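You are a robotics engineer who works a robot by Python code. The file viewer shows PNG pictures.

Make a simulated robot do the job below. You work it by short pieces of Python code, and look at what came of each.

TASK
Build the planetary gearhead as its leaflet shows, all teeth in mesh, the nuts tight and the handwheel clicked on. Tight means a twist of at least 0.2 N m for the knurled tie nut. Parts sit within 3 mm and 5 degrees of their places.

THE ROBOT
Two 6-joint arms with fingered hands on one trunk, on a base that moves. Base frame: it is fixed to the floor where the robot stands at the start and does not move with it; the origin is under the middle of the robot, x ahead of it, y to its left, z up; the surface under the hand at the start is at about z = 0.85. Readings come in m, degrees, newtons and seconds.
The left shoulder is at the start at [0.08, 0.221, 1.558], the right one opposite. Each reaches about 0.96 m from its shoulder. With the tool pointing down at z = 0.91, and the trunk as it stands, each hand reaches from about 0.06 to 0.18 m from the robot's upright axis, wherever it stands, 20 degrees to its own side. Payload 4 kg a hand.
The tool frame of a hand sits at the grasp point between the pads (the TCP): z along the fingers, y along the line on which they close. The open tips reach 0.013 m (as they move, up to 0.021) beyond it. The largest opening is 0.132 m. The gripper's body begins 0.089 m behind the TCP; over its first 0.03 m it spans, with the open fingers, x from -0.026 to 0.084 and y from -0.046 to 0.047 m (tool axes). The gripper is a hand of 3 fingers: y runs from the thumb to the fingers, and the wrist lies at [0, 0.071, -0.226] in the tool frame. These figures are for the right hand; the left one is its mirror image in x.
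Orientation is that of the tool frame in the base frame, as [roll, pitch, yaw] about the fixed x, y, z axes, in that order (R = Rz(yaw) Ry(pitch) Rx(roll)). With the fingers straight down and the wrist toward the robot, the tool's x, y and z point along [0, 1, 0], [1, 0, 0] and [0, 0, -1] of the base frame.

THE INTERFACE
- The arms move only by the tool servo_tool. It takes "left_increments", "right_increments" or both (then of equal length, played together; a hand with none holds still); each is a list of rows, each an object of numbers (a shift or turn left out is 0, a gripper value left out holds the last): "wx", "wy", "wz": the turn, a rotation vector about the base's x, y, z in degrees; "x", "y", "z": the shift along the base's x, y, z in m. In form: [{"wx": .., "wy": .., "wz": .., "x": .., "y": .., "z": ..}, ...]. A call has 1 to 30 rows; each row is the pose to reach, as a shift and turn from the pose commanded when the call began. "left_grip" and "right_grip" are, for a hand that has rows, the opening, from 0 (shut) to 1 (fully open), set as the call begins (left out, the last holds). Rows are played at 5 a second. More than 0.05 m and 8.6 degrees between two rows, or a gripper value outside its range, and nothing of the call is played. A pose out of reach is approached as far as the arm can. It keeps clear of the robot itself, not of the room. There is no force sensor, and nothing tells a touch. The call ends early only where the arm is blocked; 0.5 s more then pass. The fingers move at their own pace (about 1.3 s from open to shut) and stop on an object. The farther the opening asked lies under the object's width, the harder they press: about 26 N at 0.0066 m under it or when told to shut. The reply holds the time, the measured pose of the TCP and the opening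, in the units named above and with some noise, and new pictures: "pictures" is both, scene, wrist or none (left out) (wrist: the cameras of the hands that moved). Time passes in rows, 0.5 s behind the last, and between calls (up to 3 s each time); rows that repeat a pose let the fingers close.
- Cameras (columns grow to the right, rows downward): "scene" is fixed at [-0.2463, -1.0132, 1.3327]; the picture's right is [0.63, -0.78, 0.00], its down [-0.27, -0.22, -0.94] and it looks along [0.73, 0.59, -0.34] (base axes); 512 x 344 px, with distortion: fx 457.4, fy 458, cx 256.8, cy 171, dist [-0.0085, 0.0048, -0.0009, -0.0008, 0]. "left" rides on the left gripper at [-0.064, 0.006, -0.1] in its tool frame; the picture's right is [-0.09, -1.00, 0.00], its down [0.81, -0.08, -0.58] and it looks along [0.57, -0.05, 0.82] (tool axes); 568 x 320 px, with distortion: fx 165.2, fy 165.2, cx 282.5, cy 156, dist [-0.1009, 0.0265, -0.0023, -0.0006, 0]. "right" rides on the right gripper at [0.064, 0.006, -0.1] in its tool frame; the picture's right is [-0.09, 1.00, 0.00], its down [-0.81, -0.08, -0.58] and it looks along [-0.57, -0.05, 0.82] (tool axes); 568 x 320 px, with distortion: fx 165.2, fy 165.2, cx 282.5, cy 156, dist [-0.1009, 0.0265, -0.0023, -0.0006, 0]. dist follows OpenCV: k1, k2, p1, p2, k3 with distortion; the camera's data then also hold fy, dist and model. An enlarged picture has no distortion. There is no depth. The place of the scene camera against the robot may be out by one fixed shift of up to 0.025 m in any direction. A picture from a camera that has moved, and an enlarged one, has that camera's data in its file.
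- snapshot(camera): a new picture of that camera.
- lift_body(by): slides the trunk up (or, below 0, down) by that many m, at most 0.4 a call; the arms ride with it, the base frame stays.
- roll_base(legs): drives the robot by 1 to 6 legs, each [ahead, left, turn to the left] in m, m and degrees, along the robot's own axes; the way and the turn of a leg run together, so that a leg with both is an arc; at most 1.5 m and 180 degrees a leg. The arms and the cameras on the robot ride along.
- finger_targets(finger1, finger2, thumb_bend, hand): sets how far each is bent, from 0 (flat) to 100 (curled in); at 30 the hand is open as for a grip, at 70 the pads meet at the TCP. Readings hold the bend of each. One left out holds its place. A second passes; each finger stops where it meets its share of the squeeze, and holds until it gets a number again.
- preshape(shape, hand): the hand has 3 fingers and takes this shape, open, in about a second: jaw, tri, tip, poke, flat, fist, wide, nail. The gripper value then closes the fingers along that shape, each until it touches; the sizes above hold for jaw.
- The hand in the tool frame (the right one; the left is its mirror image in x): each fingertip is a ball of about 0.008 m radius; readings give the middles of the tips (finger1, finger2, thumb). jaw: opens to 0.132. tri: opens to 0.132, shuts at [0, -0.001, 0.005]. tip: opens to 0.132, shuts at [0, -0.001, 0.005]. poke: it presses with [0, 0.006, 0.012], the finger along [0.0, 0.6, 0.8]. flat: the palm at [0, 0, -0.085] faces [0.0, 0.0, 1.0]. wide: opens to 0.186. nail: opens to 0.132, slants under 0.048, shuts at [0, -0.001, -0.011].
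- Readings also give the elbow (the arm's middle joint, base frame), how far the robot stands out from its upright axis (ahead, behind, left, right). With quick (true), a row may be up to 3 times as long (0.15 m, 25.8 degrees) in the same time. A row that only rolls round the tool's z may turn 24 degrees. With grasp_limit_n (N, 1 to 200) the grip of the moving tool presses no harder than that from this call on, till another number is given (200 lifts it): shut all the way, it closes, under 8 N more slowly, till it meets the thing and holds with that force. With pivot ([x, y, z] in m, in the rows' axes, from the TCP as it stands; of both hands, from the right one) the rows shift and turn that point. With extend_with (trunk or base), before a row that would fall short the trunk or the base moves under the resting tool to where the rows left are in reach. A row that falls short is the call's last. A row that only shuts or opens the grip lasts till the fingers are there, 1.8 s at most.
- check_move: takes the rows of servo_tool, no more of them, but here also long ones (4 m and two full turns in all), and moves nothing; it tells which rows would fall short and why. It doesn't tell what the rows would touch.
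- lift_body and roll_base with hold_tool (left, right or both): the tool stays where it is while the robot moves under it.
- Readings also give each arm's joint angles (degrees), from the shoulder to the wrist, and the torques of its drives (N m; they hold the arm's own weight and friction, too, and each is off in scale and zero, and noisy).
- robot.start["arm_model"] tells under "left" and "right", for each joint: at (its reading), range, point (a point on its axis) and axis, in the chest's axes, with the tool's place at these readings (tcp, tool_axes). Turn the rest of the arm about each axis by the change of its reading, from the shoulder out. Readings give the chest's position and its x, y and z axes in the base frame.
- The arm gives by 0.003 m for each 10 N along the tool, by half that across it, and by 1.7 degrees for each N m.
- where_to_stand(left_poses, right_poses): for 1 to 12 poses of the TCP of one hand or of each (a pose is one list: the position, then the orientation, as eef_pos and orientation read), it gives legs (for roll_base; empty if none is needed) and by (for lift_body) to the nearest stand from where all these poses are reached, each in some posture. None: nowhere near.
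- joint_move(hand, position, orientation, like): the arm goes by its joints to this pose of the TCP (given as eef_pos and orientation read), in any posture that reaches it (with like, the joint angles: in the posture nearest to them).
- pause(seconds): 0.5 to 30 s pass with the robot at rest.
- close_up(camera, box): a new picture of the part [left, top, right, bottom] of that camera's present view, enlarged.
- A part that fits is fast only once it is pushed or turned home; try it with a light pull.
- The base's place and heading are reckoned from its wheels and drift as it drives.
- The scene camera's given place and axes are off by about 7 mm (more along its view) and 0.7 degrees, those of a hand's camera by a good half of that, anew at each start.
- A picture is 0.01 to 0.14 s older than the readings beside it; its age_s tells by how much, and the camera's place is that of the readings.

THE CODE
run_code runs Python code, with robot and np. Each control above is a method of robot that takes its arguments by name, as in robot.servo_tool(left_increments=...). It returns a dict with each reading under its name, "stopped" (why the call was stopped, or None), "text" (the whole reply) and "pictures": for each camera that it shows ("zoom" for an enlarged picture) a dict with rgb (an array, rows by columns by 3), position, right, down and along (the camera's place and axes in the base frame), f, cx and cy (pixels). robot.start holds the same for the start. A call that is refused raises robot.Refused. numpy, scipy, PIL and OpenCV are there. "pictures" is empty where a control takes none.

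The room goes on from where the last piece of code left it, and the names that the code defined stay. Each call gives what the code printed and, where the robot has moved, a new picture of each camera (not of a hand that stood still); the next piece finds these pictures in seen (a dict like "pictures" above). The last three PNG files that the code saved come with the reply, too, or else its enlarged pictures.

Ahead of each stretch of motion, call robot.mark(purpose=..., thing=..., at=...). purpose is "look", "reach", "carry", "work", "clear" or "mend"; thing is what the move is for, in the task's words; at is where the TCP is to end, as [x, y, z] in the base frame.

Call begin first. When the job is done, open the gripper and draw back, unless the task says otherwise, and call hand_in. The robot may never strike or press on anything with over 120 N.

Request:
begin()

```text
The code runs in /workdir/runs/start0.
time: 0.0
left_eef_pos: [0.5997, 0.2211, 0.9417]
left_orientation: [-179.9, 0.0, 90.0]
left_opening: 0.1319
left_shape: jaw
left_bend: [30.0, 30.0, 30.0]
left_fingertips: [[-0.0118, 0.0745, 0.0055], [0.0116, 0.074, 0.0053], [-0.0001, -0.0751, 0.0042]]
left_joint angles: [0.0, 38.7, 0.0, 37.3, 0.0, -115.9, 0.0]
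left_joint torques: [1.06, 18.88, -0.3, 6.17, 0.06, -0.58, -0.27]
left_elbow: [0.3451, 0.2198, 1.2897]
right_eef_pos: [0.6007, -0.2217, 0.9419]
right_orientation: [-179.9, 0.0, 89.9]
right_opening: 0.1321
right_shape: jaw
right_bend: [30.0, 30.0, 30.0]
right_fingertips: [[0.0122, 0.0738, 0.005], [-0.0123, 0.0744, 0.0048], [0.0006, -0.075, 0.0038]]
right_joint angles: [0.0, 38.8, 0.0, 37.3, 0.0, -115.9, 0.0]
right_joint torques: [0.81, 14.28, -1.19, 8.95, 0.26, -1.03, -0.25]
right_elbow: [0.3421, -0.2207, 1.2914]
trunk travel left (down, up): [-0.811, 0.029]
robot x, y, heading: [-0.0017, -0.0028, 0.3]
stands out: [0.726, 0.29, 0.292, 0.293]
chest position: [0.0063, 0.0002, 1.5592]
chest axes: [[1.0, 0.0, -0.0036], [0.0, 1.0, 0.0], [0.0036, 0.0, 1.0]]
at 0 s; pictures: scene, right, left
```

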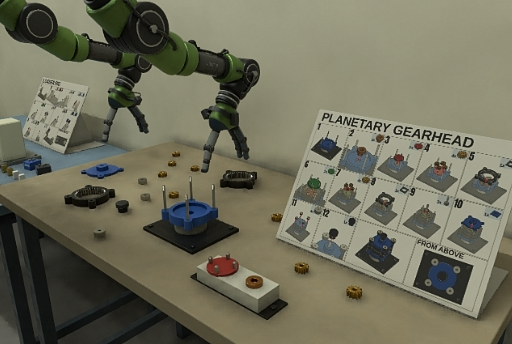

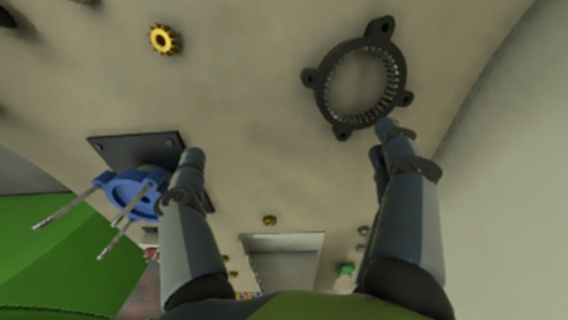

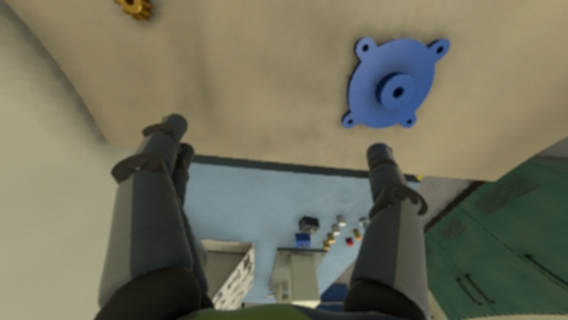

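```python
from PIL import Image
import json
def save(p,name,scale=1):
    im=Image.fromarray(p['rgb'])
    if scale!=1: im=im.resize((int(im.width*scale),int(im.height*scale)),Image.LANCZOS)
    im.save(name)
print(robot.start.keys())
print(robot.start['arm_model'])
for k,p in robot.start['pictures'].items(): print(k,{a:b for a,b in p.items() if a!='rgb'})
r=robot.close_up(camera='scene',box=[275,100,512,330])
print(r['text']); p=r['pictures']['zoom']; print(p['rgb'].shape,{a:b for a,b in p.items() if a!='rgb'})
```

```text
dict_keys(['stopped', 'text', 'time', 'left_eef_pos', 'left_orientation', 'left_opening', 'left_shape', 'left_bend', 'left_fingertips', 'left_joint angles', 'left_joint torques', 'left_elbow', 'right_eef_pos', 'right_orientation', 'right_opening', 'right_shape', 'right_bend', 'right_fingertips', 'right_joint angles', 'right_joint torques', 'right_elbow', 'trunk travel left (down, up)', 'robot x, y, heading', 'stands out', 'chest position', 'chest axes', 'pictures', 'arm_model'])
{'left': {'at': [0.0, 38.75, 0.0, 37.28, 0.0, -115.88, 0.0], 'range': [[-107.0, 107.0], [-66.0, 124.0], [0.0, 0.0], [2.0, 147.0], [-164.0, 164.0], [-115.0, 115.0], [-172.0, 172.0]], 'point': [[0.074, 0.2209, 0.104], [0.0744, 0.2209, 0.0004], [0.1451, 0.2208, -0.0871], [0.3397, 0.2208, -0.2674], [0.4369, 0.2208, -0.3303], [0.6628, 0.2208, -0.3856], [0.6182, 0.2208, -0.4395]], 'axis': [[-0.0036, 0.0, 1.0], [0.0, -1.0, 0.0], [0.0, 0.0, 0.0], [0.0, -1.0, 0.0], [-0.9713, 0.0, 0.238], [0.0, -1.0, 0.0], [0.6382, 0.0, 0.7699]], 'slides': [False, False, False, False, False, False, False], 'tcp': [0.5935, 0.2208, -0.6117], 'tool_axes': [[0.0, 1.0, 0.0], [1.0, 0.0, 0.006], [0.006, 0.0, -1.0]]}, 'right': {'at': [0.0, 38.75, 0.0, 37.33, 0.0, -115.94, 0.0], 'range': [[-107.0, 107.0], [-66.0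, 124.0], [0.0, 0.0], [2.0, 147.0], [-164.0, 164.0], [-115.0, 115.0], [-172.0, 172.0]], 'point': [[0.074, -0.2208, 0.104], [0.0744, -0.2208, 0.0004], [0.1452, -0.2208, -0.0871], [0.3397, -0.2208, -0.2673], [0.437, -0.2208, -0.3301], [0.663, -0.2208, -0.3853], [0.6183, -0.2208, -0.4392]], 'axis': [[0.0036, 0.0, -1.0], [0.0, -1.0, 0.0], [0.0, 0.0, 0.0], [0.0, -1.0, 0.0], [0.9715, 0.0, -0.2371], [0.0, -1.0, 0.0001], [-0.6382, -0.0001, -0.7699]], 'slides': [False, False, False, False, False, False, False], 'tcp': [0.5936, -0.2209, -0.6113], 'tool_axes': [[0.0, 1.0, -0.0001], [1.0, 0.0, 0.0059], [0.0059, -0.0001, -1.0]]}}
scene {'position': array([-0.2463, -1.0132,  1.3327]), 'right': array([ 0.6292, -0.7773,  0.    ]), 'down': array([-0.2677, -0.2167, -0.9388]), 'along': array([ 0.7297,  0.5907, -0.3444]), 'f': 457.4, 'cx': 256.8, 'cy': 171.0, 'fy': 458.0, 'dist': array([-0.0085,  0.0048, -0.0009, -0.0008,  0.    ]), 'model': 'radial', 'age_s': 0.083}
right {'position': array([ 0.6064, -0.1574,  1.042 ]), 'right': array([ 9.957e-01, -9.260e-02, -1.000e-04]), 'down': array([-0.0756, -0.814 ,  0.576 ]), 'along': array([-0.0534, -0.5734, -0.8175]), 'f': 165.2, 'cx': 282.5, 'cy': 156.0, 'fy': 165.2, 'dist': array([-0.1009,  0.0265, -0.0023, -0.0006,  0.    ]), 'model': 'radial', 'age_s': 0.09}
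left {'position': array([0.6053, 0.1572, 1.0433]), 'right': array([-0.9958, -0.0919,  0.0015]), 'down': array([-0.0743,  0.8142,  0.5757]), 'along': array([-0.0541,  0.5732, -0.8177]), 'f': 165.2, 'cx': 282.5, 'cy': 156.0, 'fy': 165.2, 'dist': array([-0.1009,  0.0265, -0.0023, -0.0006,  0.    ]), 'model': 'radial', 'age_s': 0.092}
1.50 times; it has an f, cx and cy of its own
(346, 512, 3) {'position': array([-0.2463, -1.0132,  1.3327]), 'right': array([ 0.6292, -0.7773,  0.    ]), 'down': array([-0.2677, -0.2167, -0.9388]), 'along': array([ 0.7297,  0.5907, -0.3444]), 'f': 685.4, 'cx': 123.8, 'cy': 106.2, 'age_s': 0.083}
at 0 s; pictures: 002_zoom.png
```

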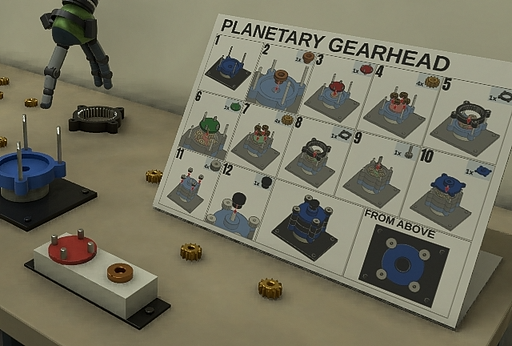

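```python
def zoom(box,name=None,cam='scene',scale=2):
    r=robot.close_up(camera=cam,box=[int(b) for b in box]); p=r['pictures']['zoom']
    if name: save(p,name,scale)
    return p
z1=zoom([305,125,390,182],'a.png')
z2=zoom([372,130,457,190],'b.png')
z3=zoom([427,145,512,205],'c.png')
```

```text
at 0 s; pictures: a.png, b.png, c.png
```

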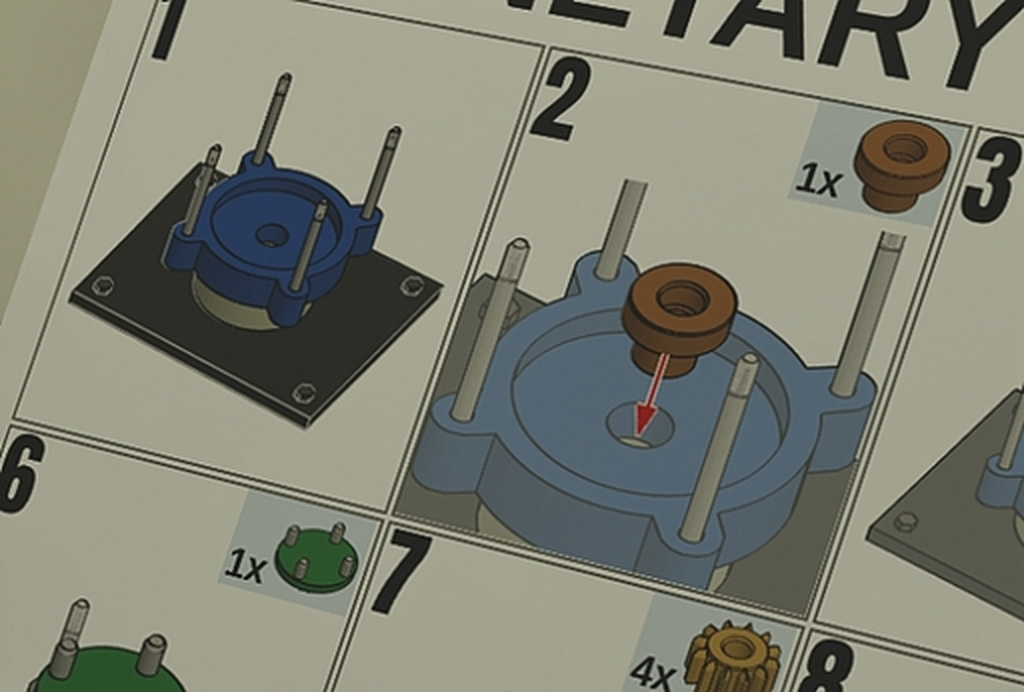

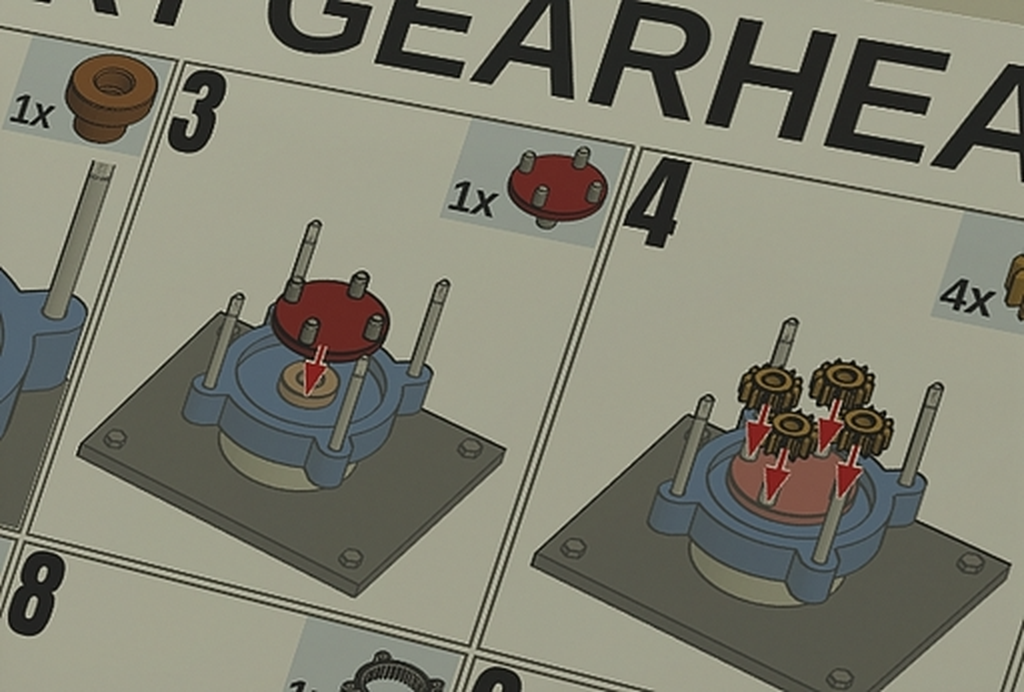

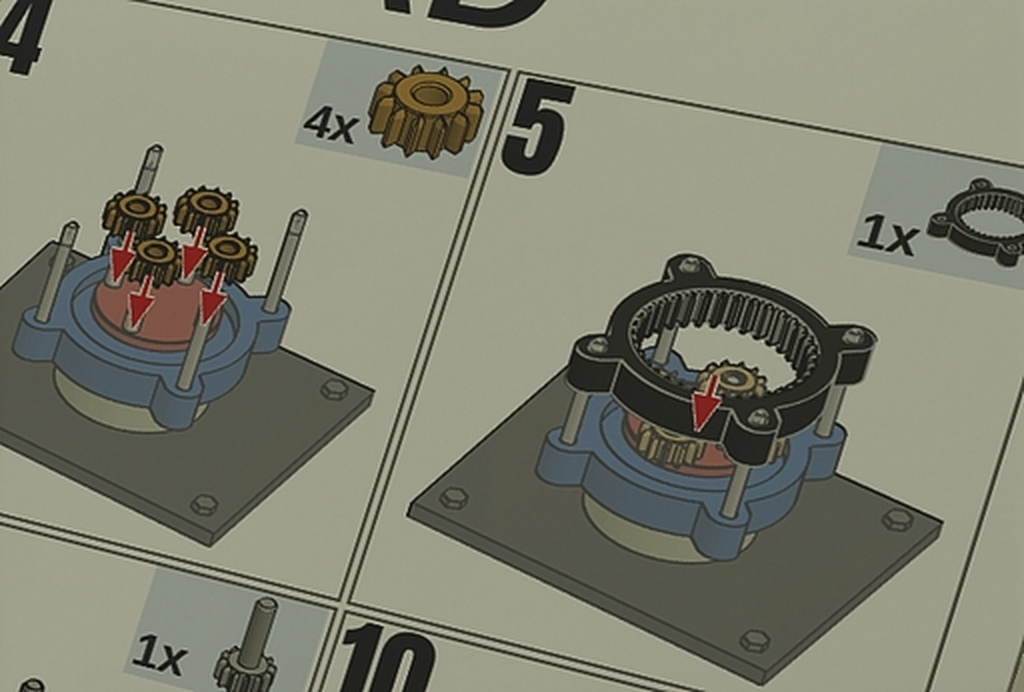

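```python
z1=zoom([290,160,375,217],'a.png')
z2=zoom([355,175,440,235],'b.png')
z3=zoom([420,190,505,250],'c.png')
```

```text
at 0 s; pictures: a.png, b.png, c.png
```

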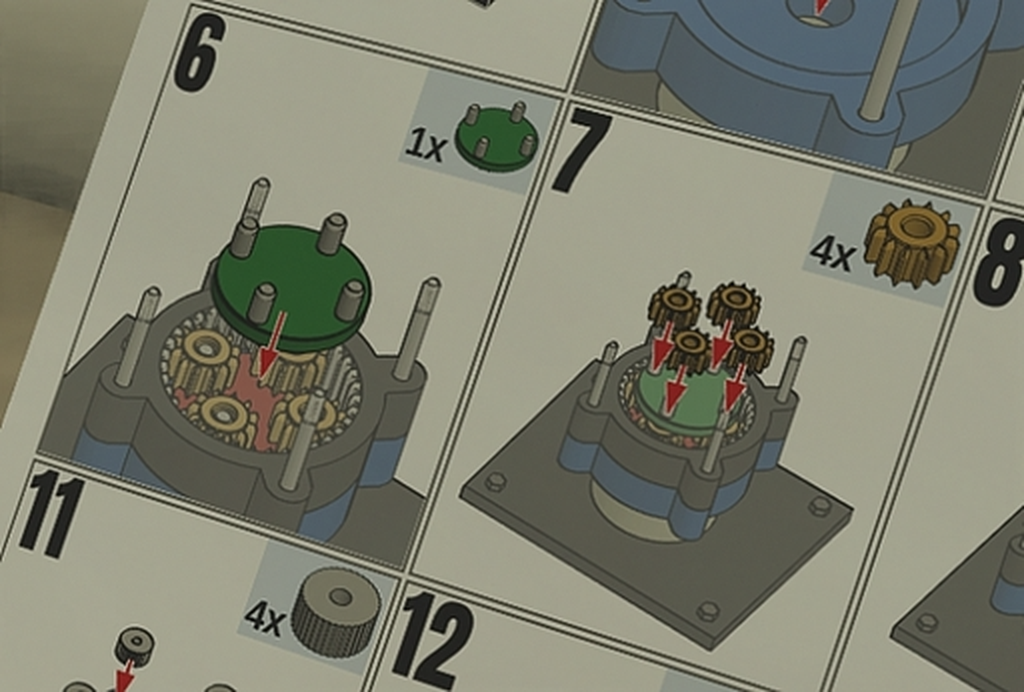

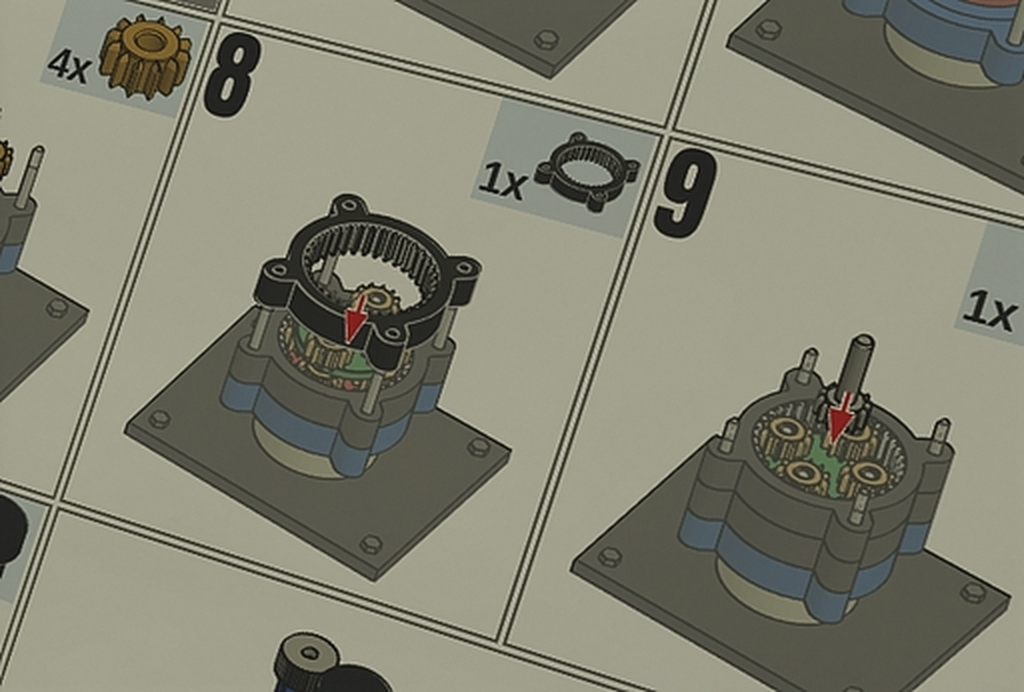

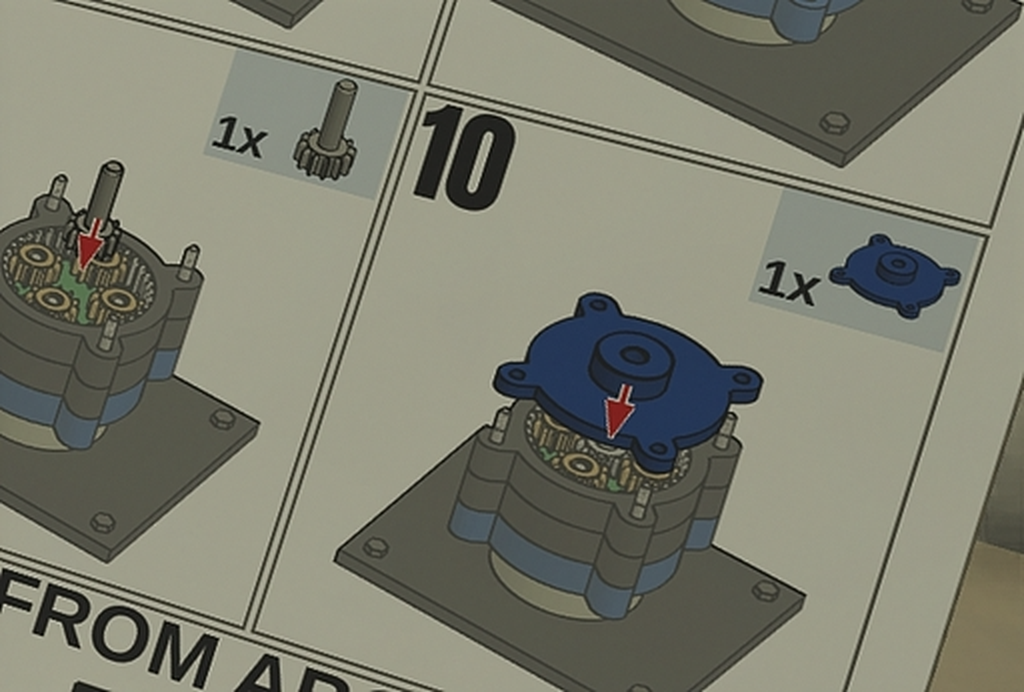

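```python
z1=zoom([275,198,365,262],'a.png')
z2=zoom([335,215,425,280],'b.png')
z3=zoom([395,235,495,310],'c.png')
```

```text
at 0 s; pictures: a.png, b.png, c.png
```

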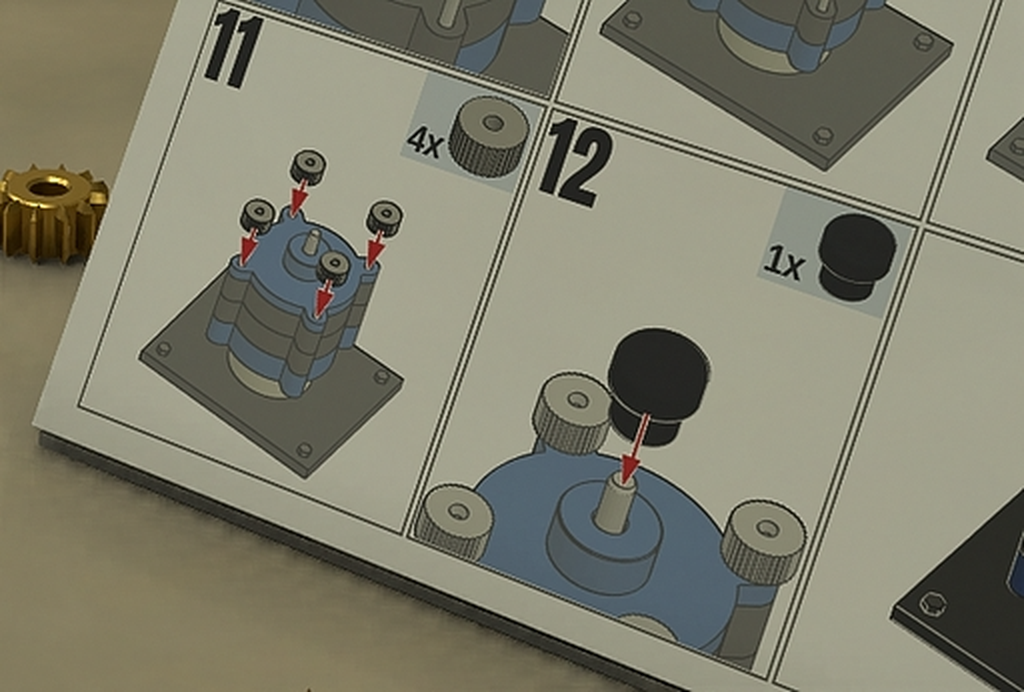

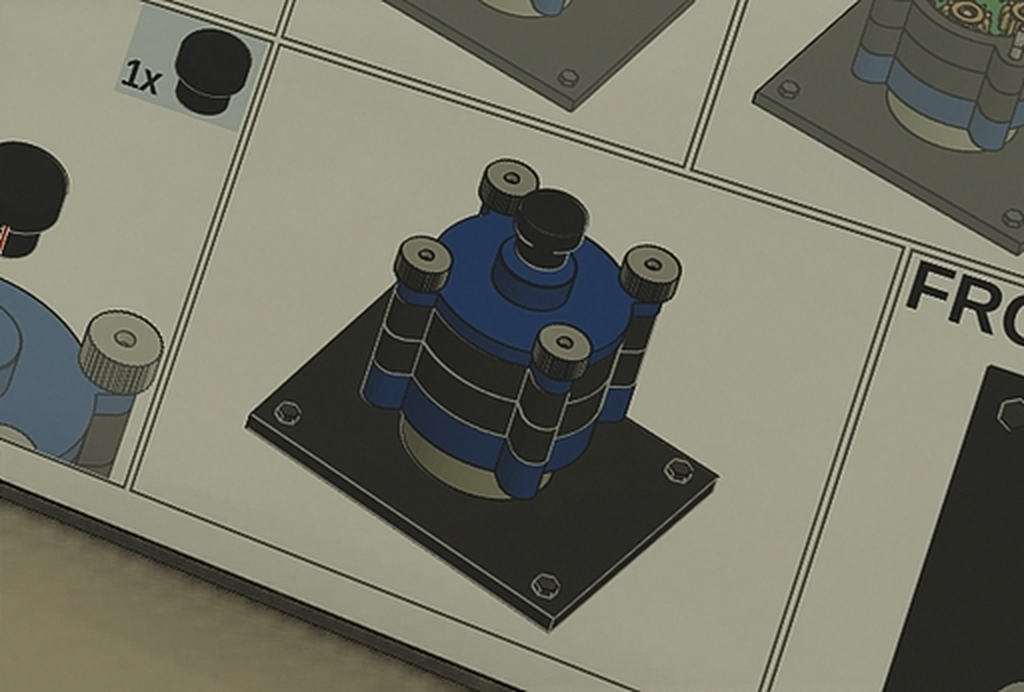

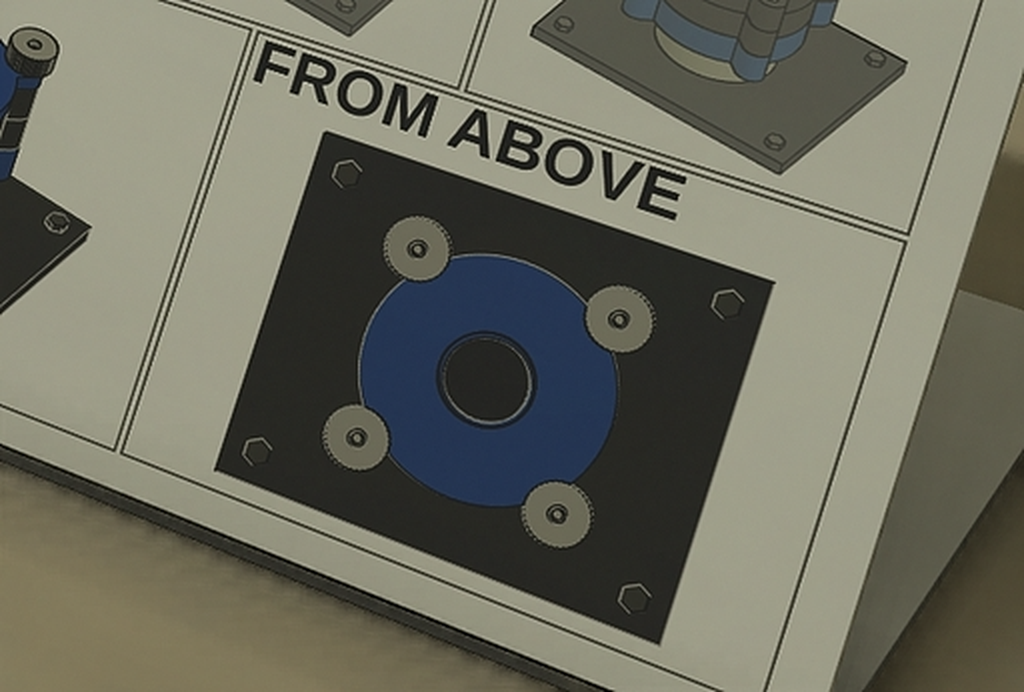

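```python
z1=zoom([50,140,200,250],'a.png')
z2=zoom([130,160,270,260],'b.png')
z3=zoom([180,235,380,330],'c.png')
```

```text
at 0 s; pictures: a.png, b.png, c.png
```

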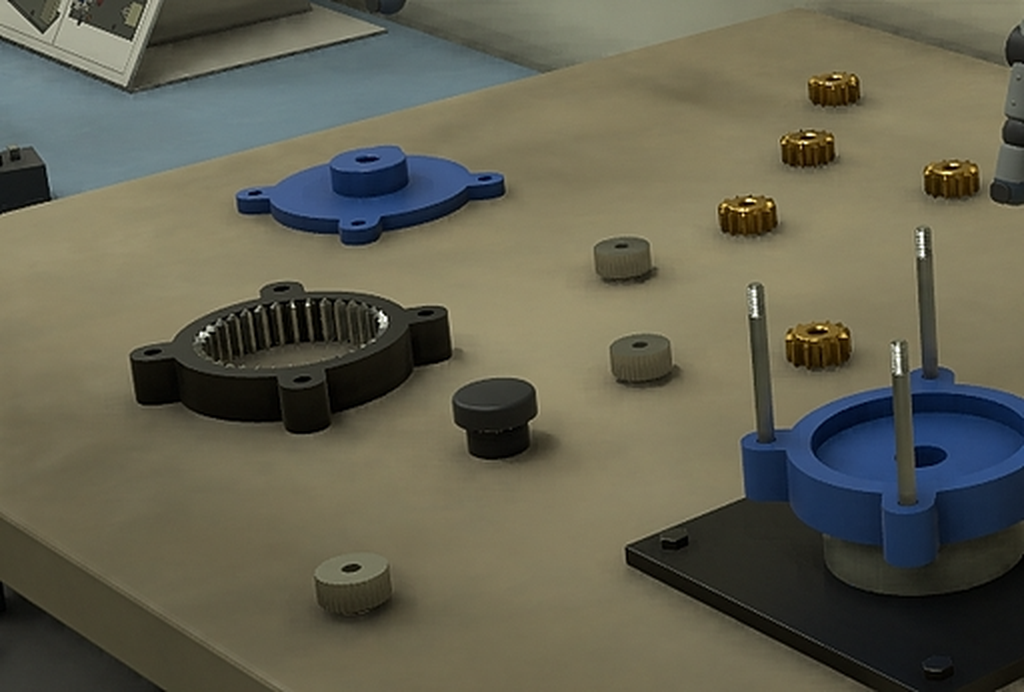

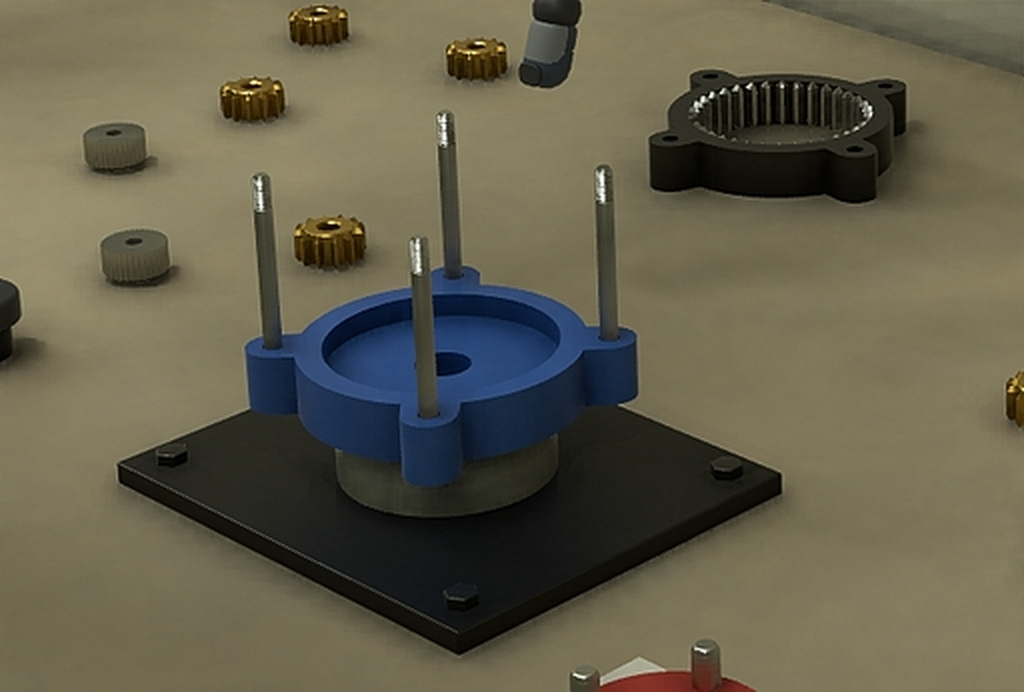

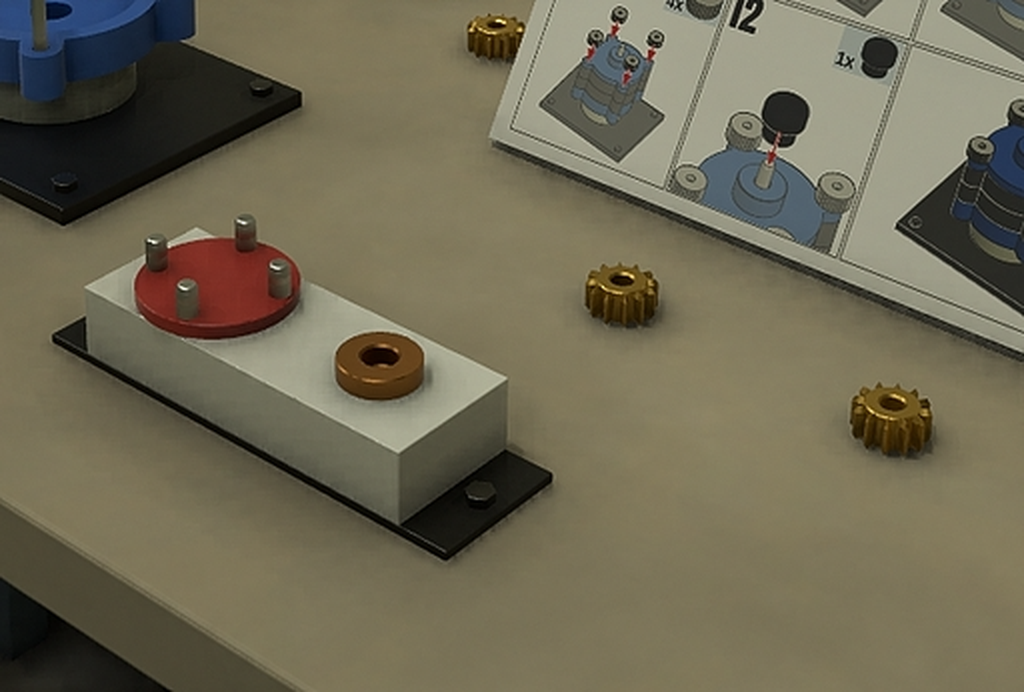

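```python
z1=zoom([200,190,400,310],'a.png','right')
z2=zoom([20,100,240,280],'b.png','right')
z3=zoom([300,200,400,290],'c.png','right')
```

```text
at 0 s; pictures: a.png, b.png, c.png
```

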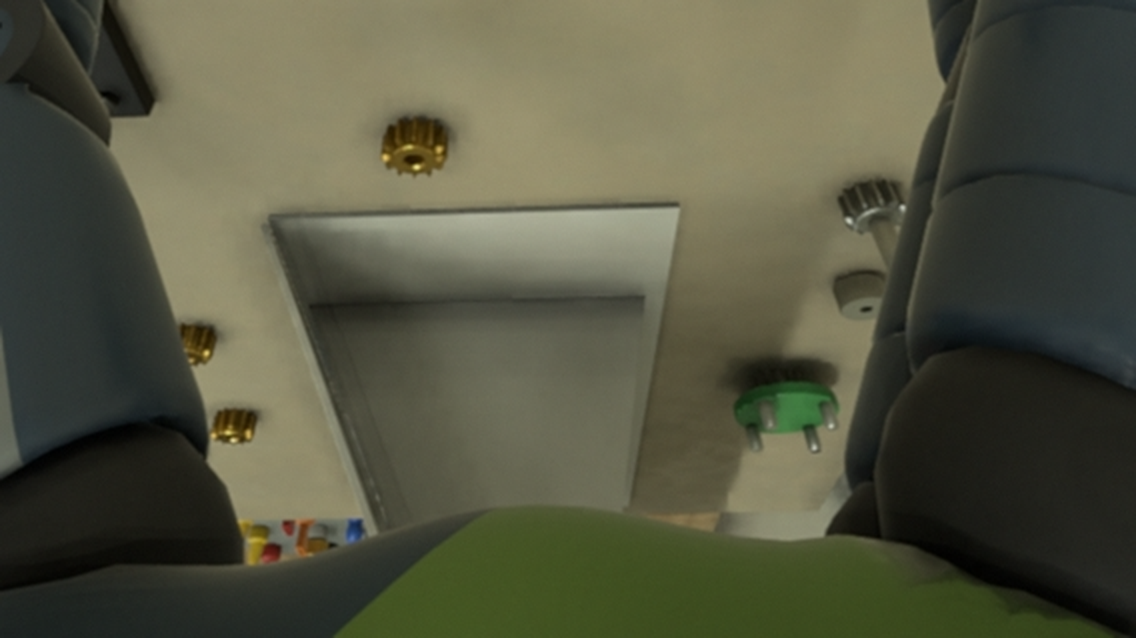

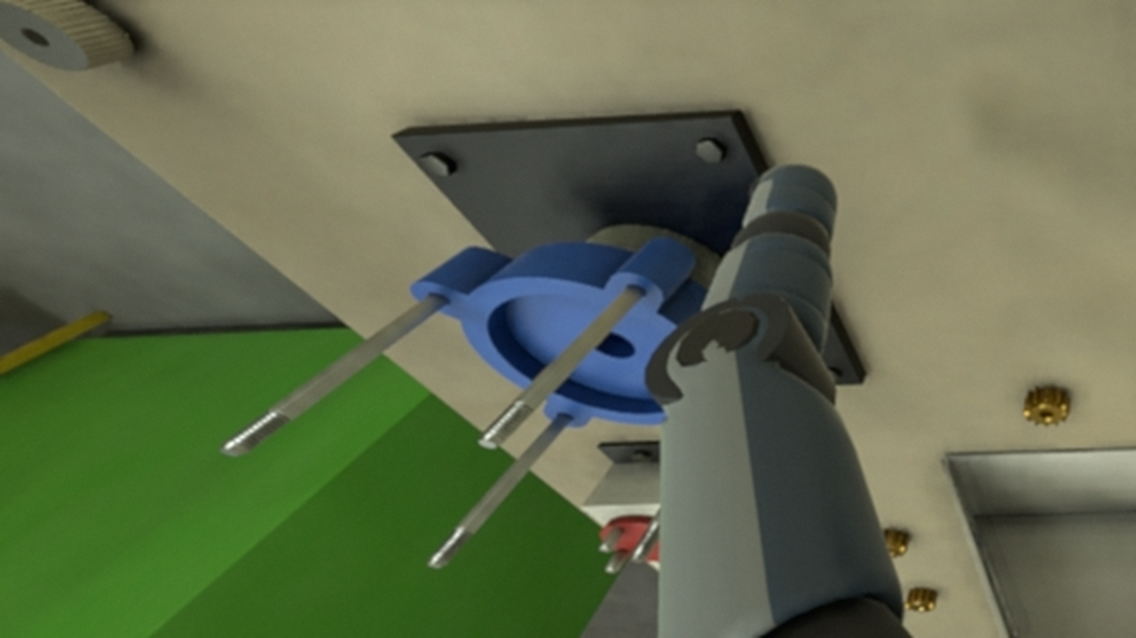

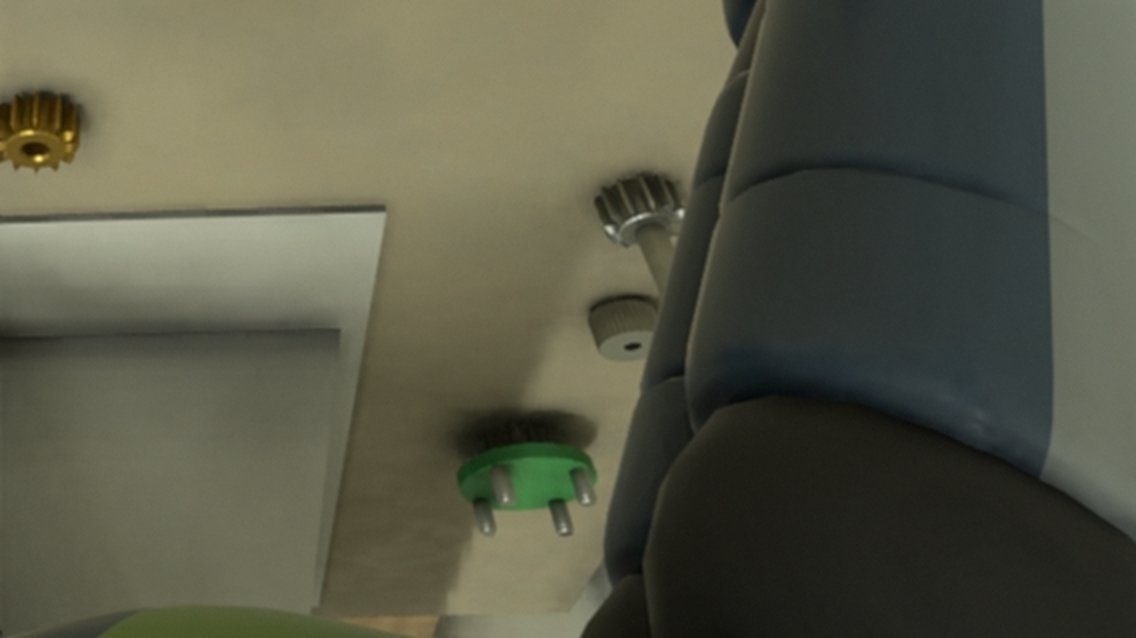

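```python
import cv2
from scipy.spatial.transform import Rotation as Rot
from scipy.optimize import least_squares
np.set_printoptions(precision=4,suppress=True,linewidth=160)
def camR(p): 
    R=np.array([p['right'],p['down'],p['along']],float).T
    u,s,vt=np.linalg.svd(R); return u@vt
def Kof(p): return np.array([[p['f'],0,p['cx']],[0,p.get('fy',p['f']),p['cy']],[0,0,1.]])
def ray(p,uv):
    d=p.get('dist',None)
    if d is None: x=(uv[0]-p['cx'])/p['f']; y=(uv[1]-p['cy'])/p.get('fy',p['f'])
    else: x,y=cv2.undistortPointsIter(np.array([[uv]],float),Kof(p),np.array(d,float),None,None,(3,100,1e-9))[0,0]
    v=camR(p)@np.array([x,y,1.]); return np.array(p['position'],float),v/np.linalg.norm(v)
def onz(p,uv,z):
    o,v=ray(p,uv); return o+v*(z-o[2])/v[2]
def proj(p,P):
    P=np.atleast_2d(np.array(P,float)); Q=(P-np.array(p['position']))@camR(p)
    d=p.get('dist',np.zeros(5))
    return cv2.projectPoints(Q,np.zeros(3),np.zeros(3),Kof(p),np.array(d,float))[0][:,0]
def tri(obs):
    A=np.zeros((3,3));b=np.zeros(3);L=[]
    for p,uv in obs:
        o,v=ray(p,uv);M=np.eye(3)-np.outer(v,v);A+=M;b+=M@o;L.append((o,M))
    X=np.linalg.solve(A,b); return X,[float(np.linalg.norm(M@(X-o))) for o,M in L]
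S0=robot.start['pictures']['scene'];R0=robot.start['pictures']['right'];L0=robot.start['pictures']['left']
pts={'cover':(102,171),'ringA':(92,197),'knob':(122,212),'nut1':(100,237),'nut2':(145,200),'nut3':(143,183),'g1':(173,197),'g2':(162,176),'g3':(172,165),'g4':(177,155),'g5':(194,170),'ringB':(238,182),'g6':(277,218),'g7':(301,270),'g8':(354,294),'basec':(192,232),'bush':(254,286),'red':(222,268)}
for k,v in pts.items(): print(k,onz(S0,v,0.853))
for k,v in {'g1':(163,39),'ringB':(361,80),'g6':(269,219),'green':(346,263),'sun':(361,231),'nut':(360,246),'lf1':(240,234),'lf2':(324,232)}.items(): print('R',k,onz(R0,v,0.853))
for k,v in {'cover':(392,83),'g':(134,5)}.items(): print('L',k,onz(L0,v,0.853))
for k,v in {'lf_front_left':(276,236),'lf_front_right':(476,318)}.items(): print(k,onz(S0,v,0.85))
```

```text
cover [0.4732 0.1756 0.853 ]
ringA [0.3418 0.0219 0.853 ]
knob [ 0.336  -0.1173  0.853 ]
nut1 [ 0.2288 -0.1876  0.853 ]
nut2 [ 0.4175 -0.1024  0.853 ]
nut3 [ 0.4896 -0.0015  0.853 ]
g1 [ 0.4764 -0.1439  0.853 ]
g2 [0.5603 0.0003 0.853 ]
g3 [0.6442 0.0521 0.853 ]
g4 [0.7224 0.1164 0.853 ]
g5 [ 0.6559 -0.0354  0.853 ]
ringB [ 0.6654 -0.2061  0.853 ]
g6 [ 0.5482 -0.432   0.853 ]
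g7 [ 0.3955 -0.6027  0.853 ]
g8 [ 0.3897 -0.7185  0.853 ]
basec [ 0.3717 -0.3267  0.853 ]
bush [ 0.298  -0.5661  0.853 ]
red [ 0.3055 -0.4801  0.853 ]
R g1 [ 0.4898 -0.139   0.853 ]
R ringB [ 0.6887 -0.1972  0.853 ]
R g6 [ 0.5537 -0.4381  0.853 ]
R green [ 0.7416 -0.6837  0.853 ]
R sun [ 0.7477 -0.5079  0.853 ]
R nut [ 0.7607 -0.5812  0.853 ]
R lf1 [ 0.4816 -0.4906  0.853 ]
R lf2 [ 0.665  -0.4992  0.853 ]
L cover [0.4791 0.1797 0.853 ]
L g [0.7421 0.1367 0.853 ]
lf_front_left [ 0.4793 -0.4805  0.85  ]
lf_front_right [ 0.4595 -0.9037  0.85  ]
at 0 s; pictures: none, as the robot has not moved
```

```python
import time
r=robot.snapshot(camera='right'); print(r.keys()); print(r['text'])
print([m for m in dir(robot) if not m.startswith('_')])
save(robot.start['pictures']['scene'],'a.png',3)
save(robot.start['pictures']['right'],'b.png',2.5)
save(robot.start['pictures']['left'],'c.png',2.5)
```

```text
dict_keys(['stopped', 'text', 'taken', 'pictures'])
taken
['Refused', 'start']
at 0 s; pictures: a.png, b.png, c.png
```

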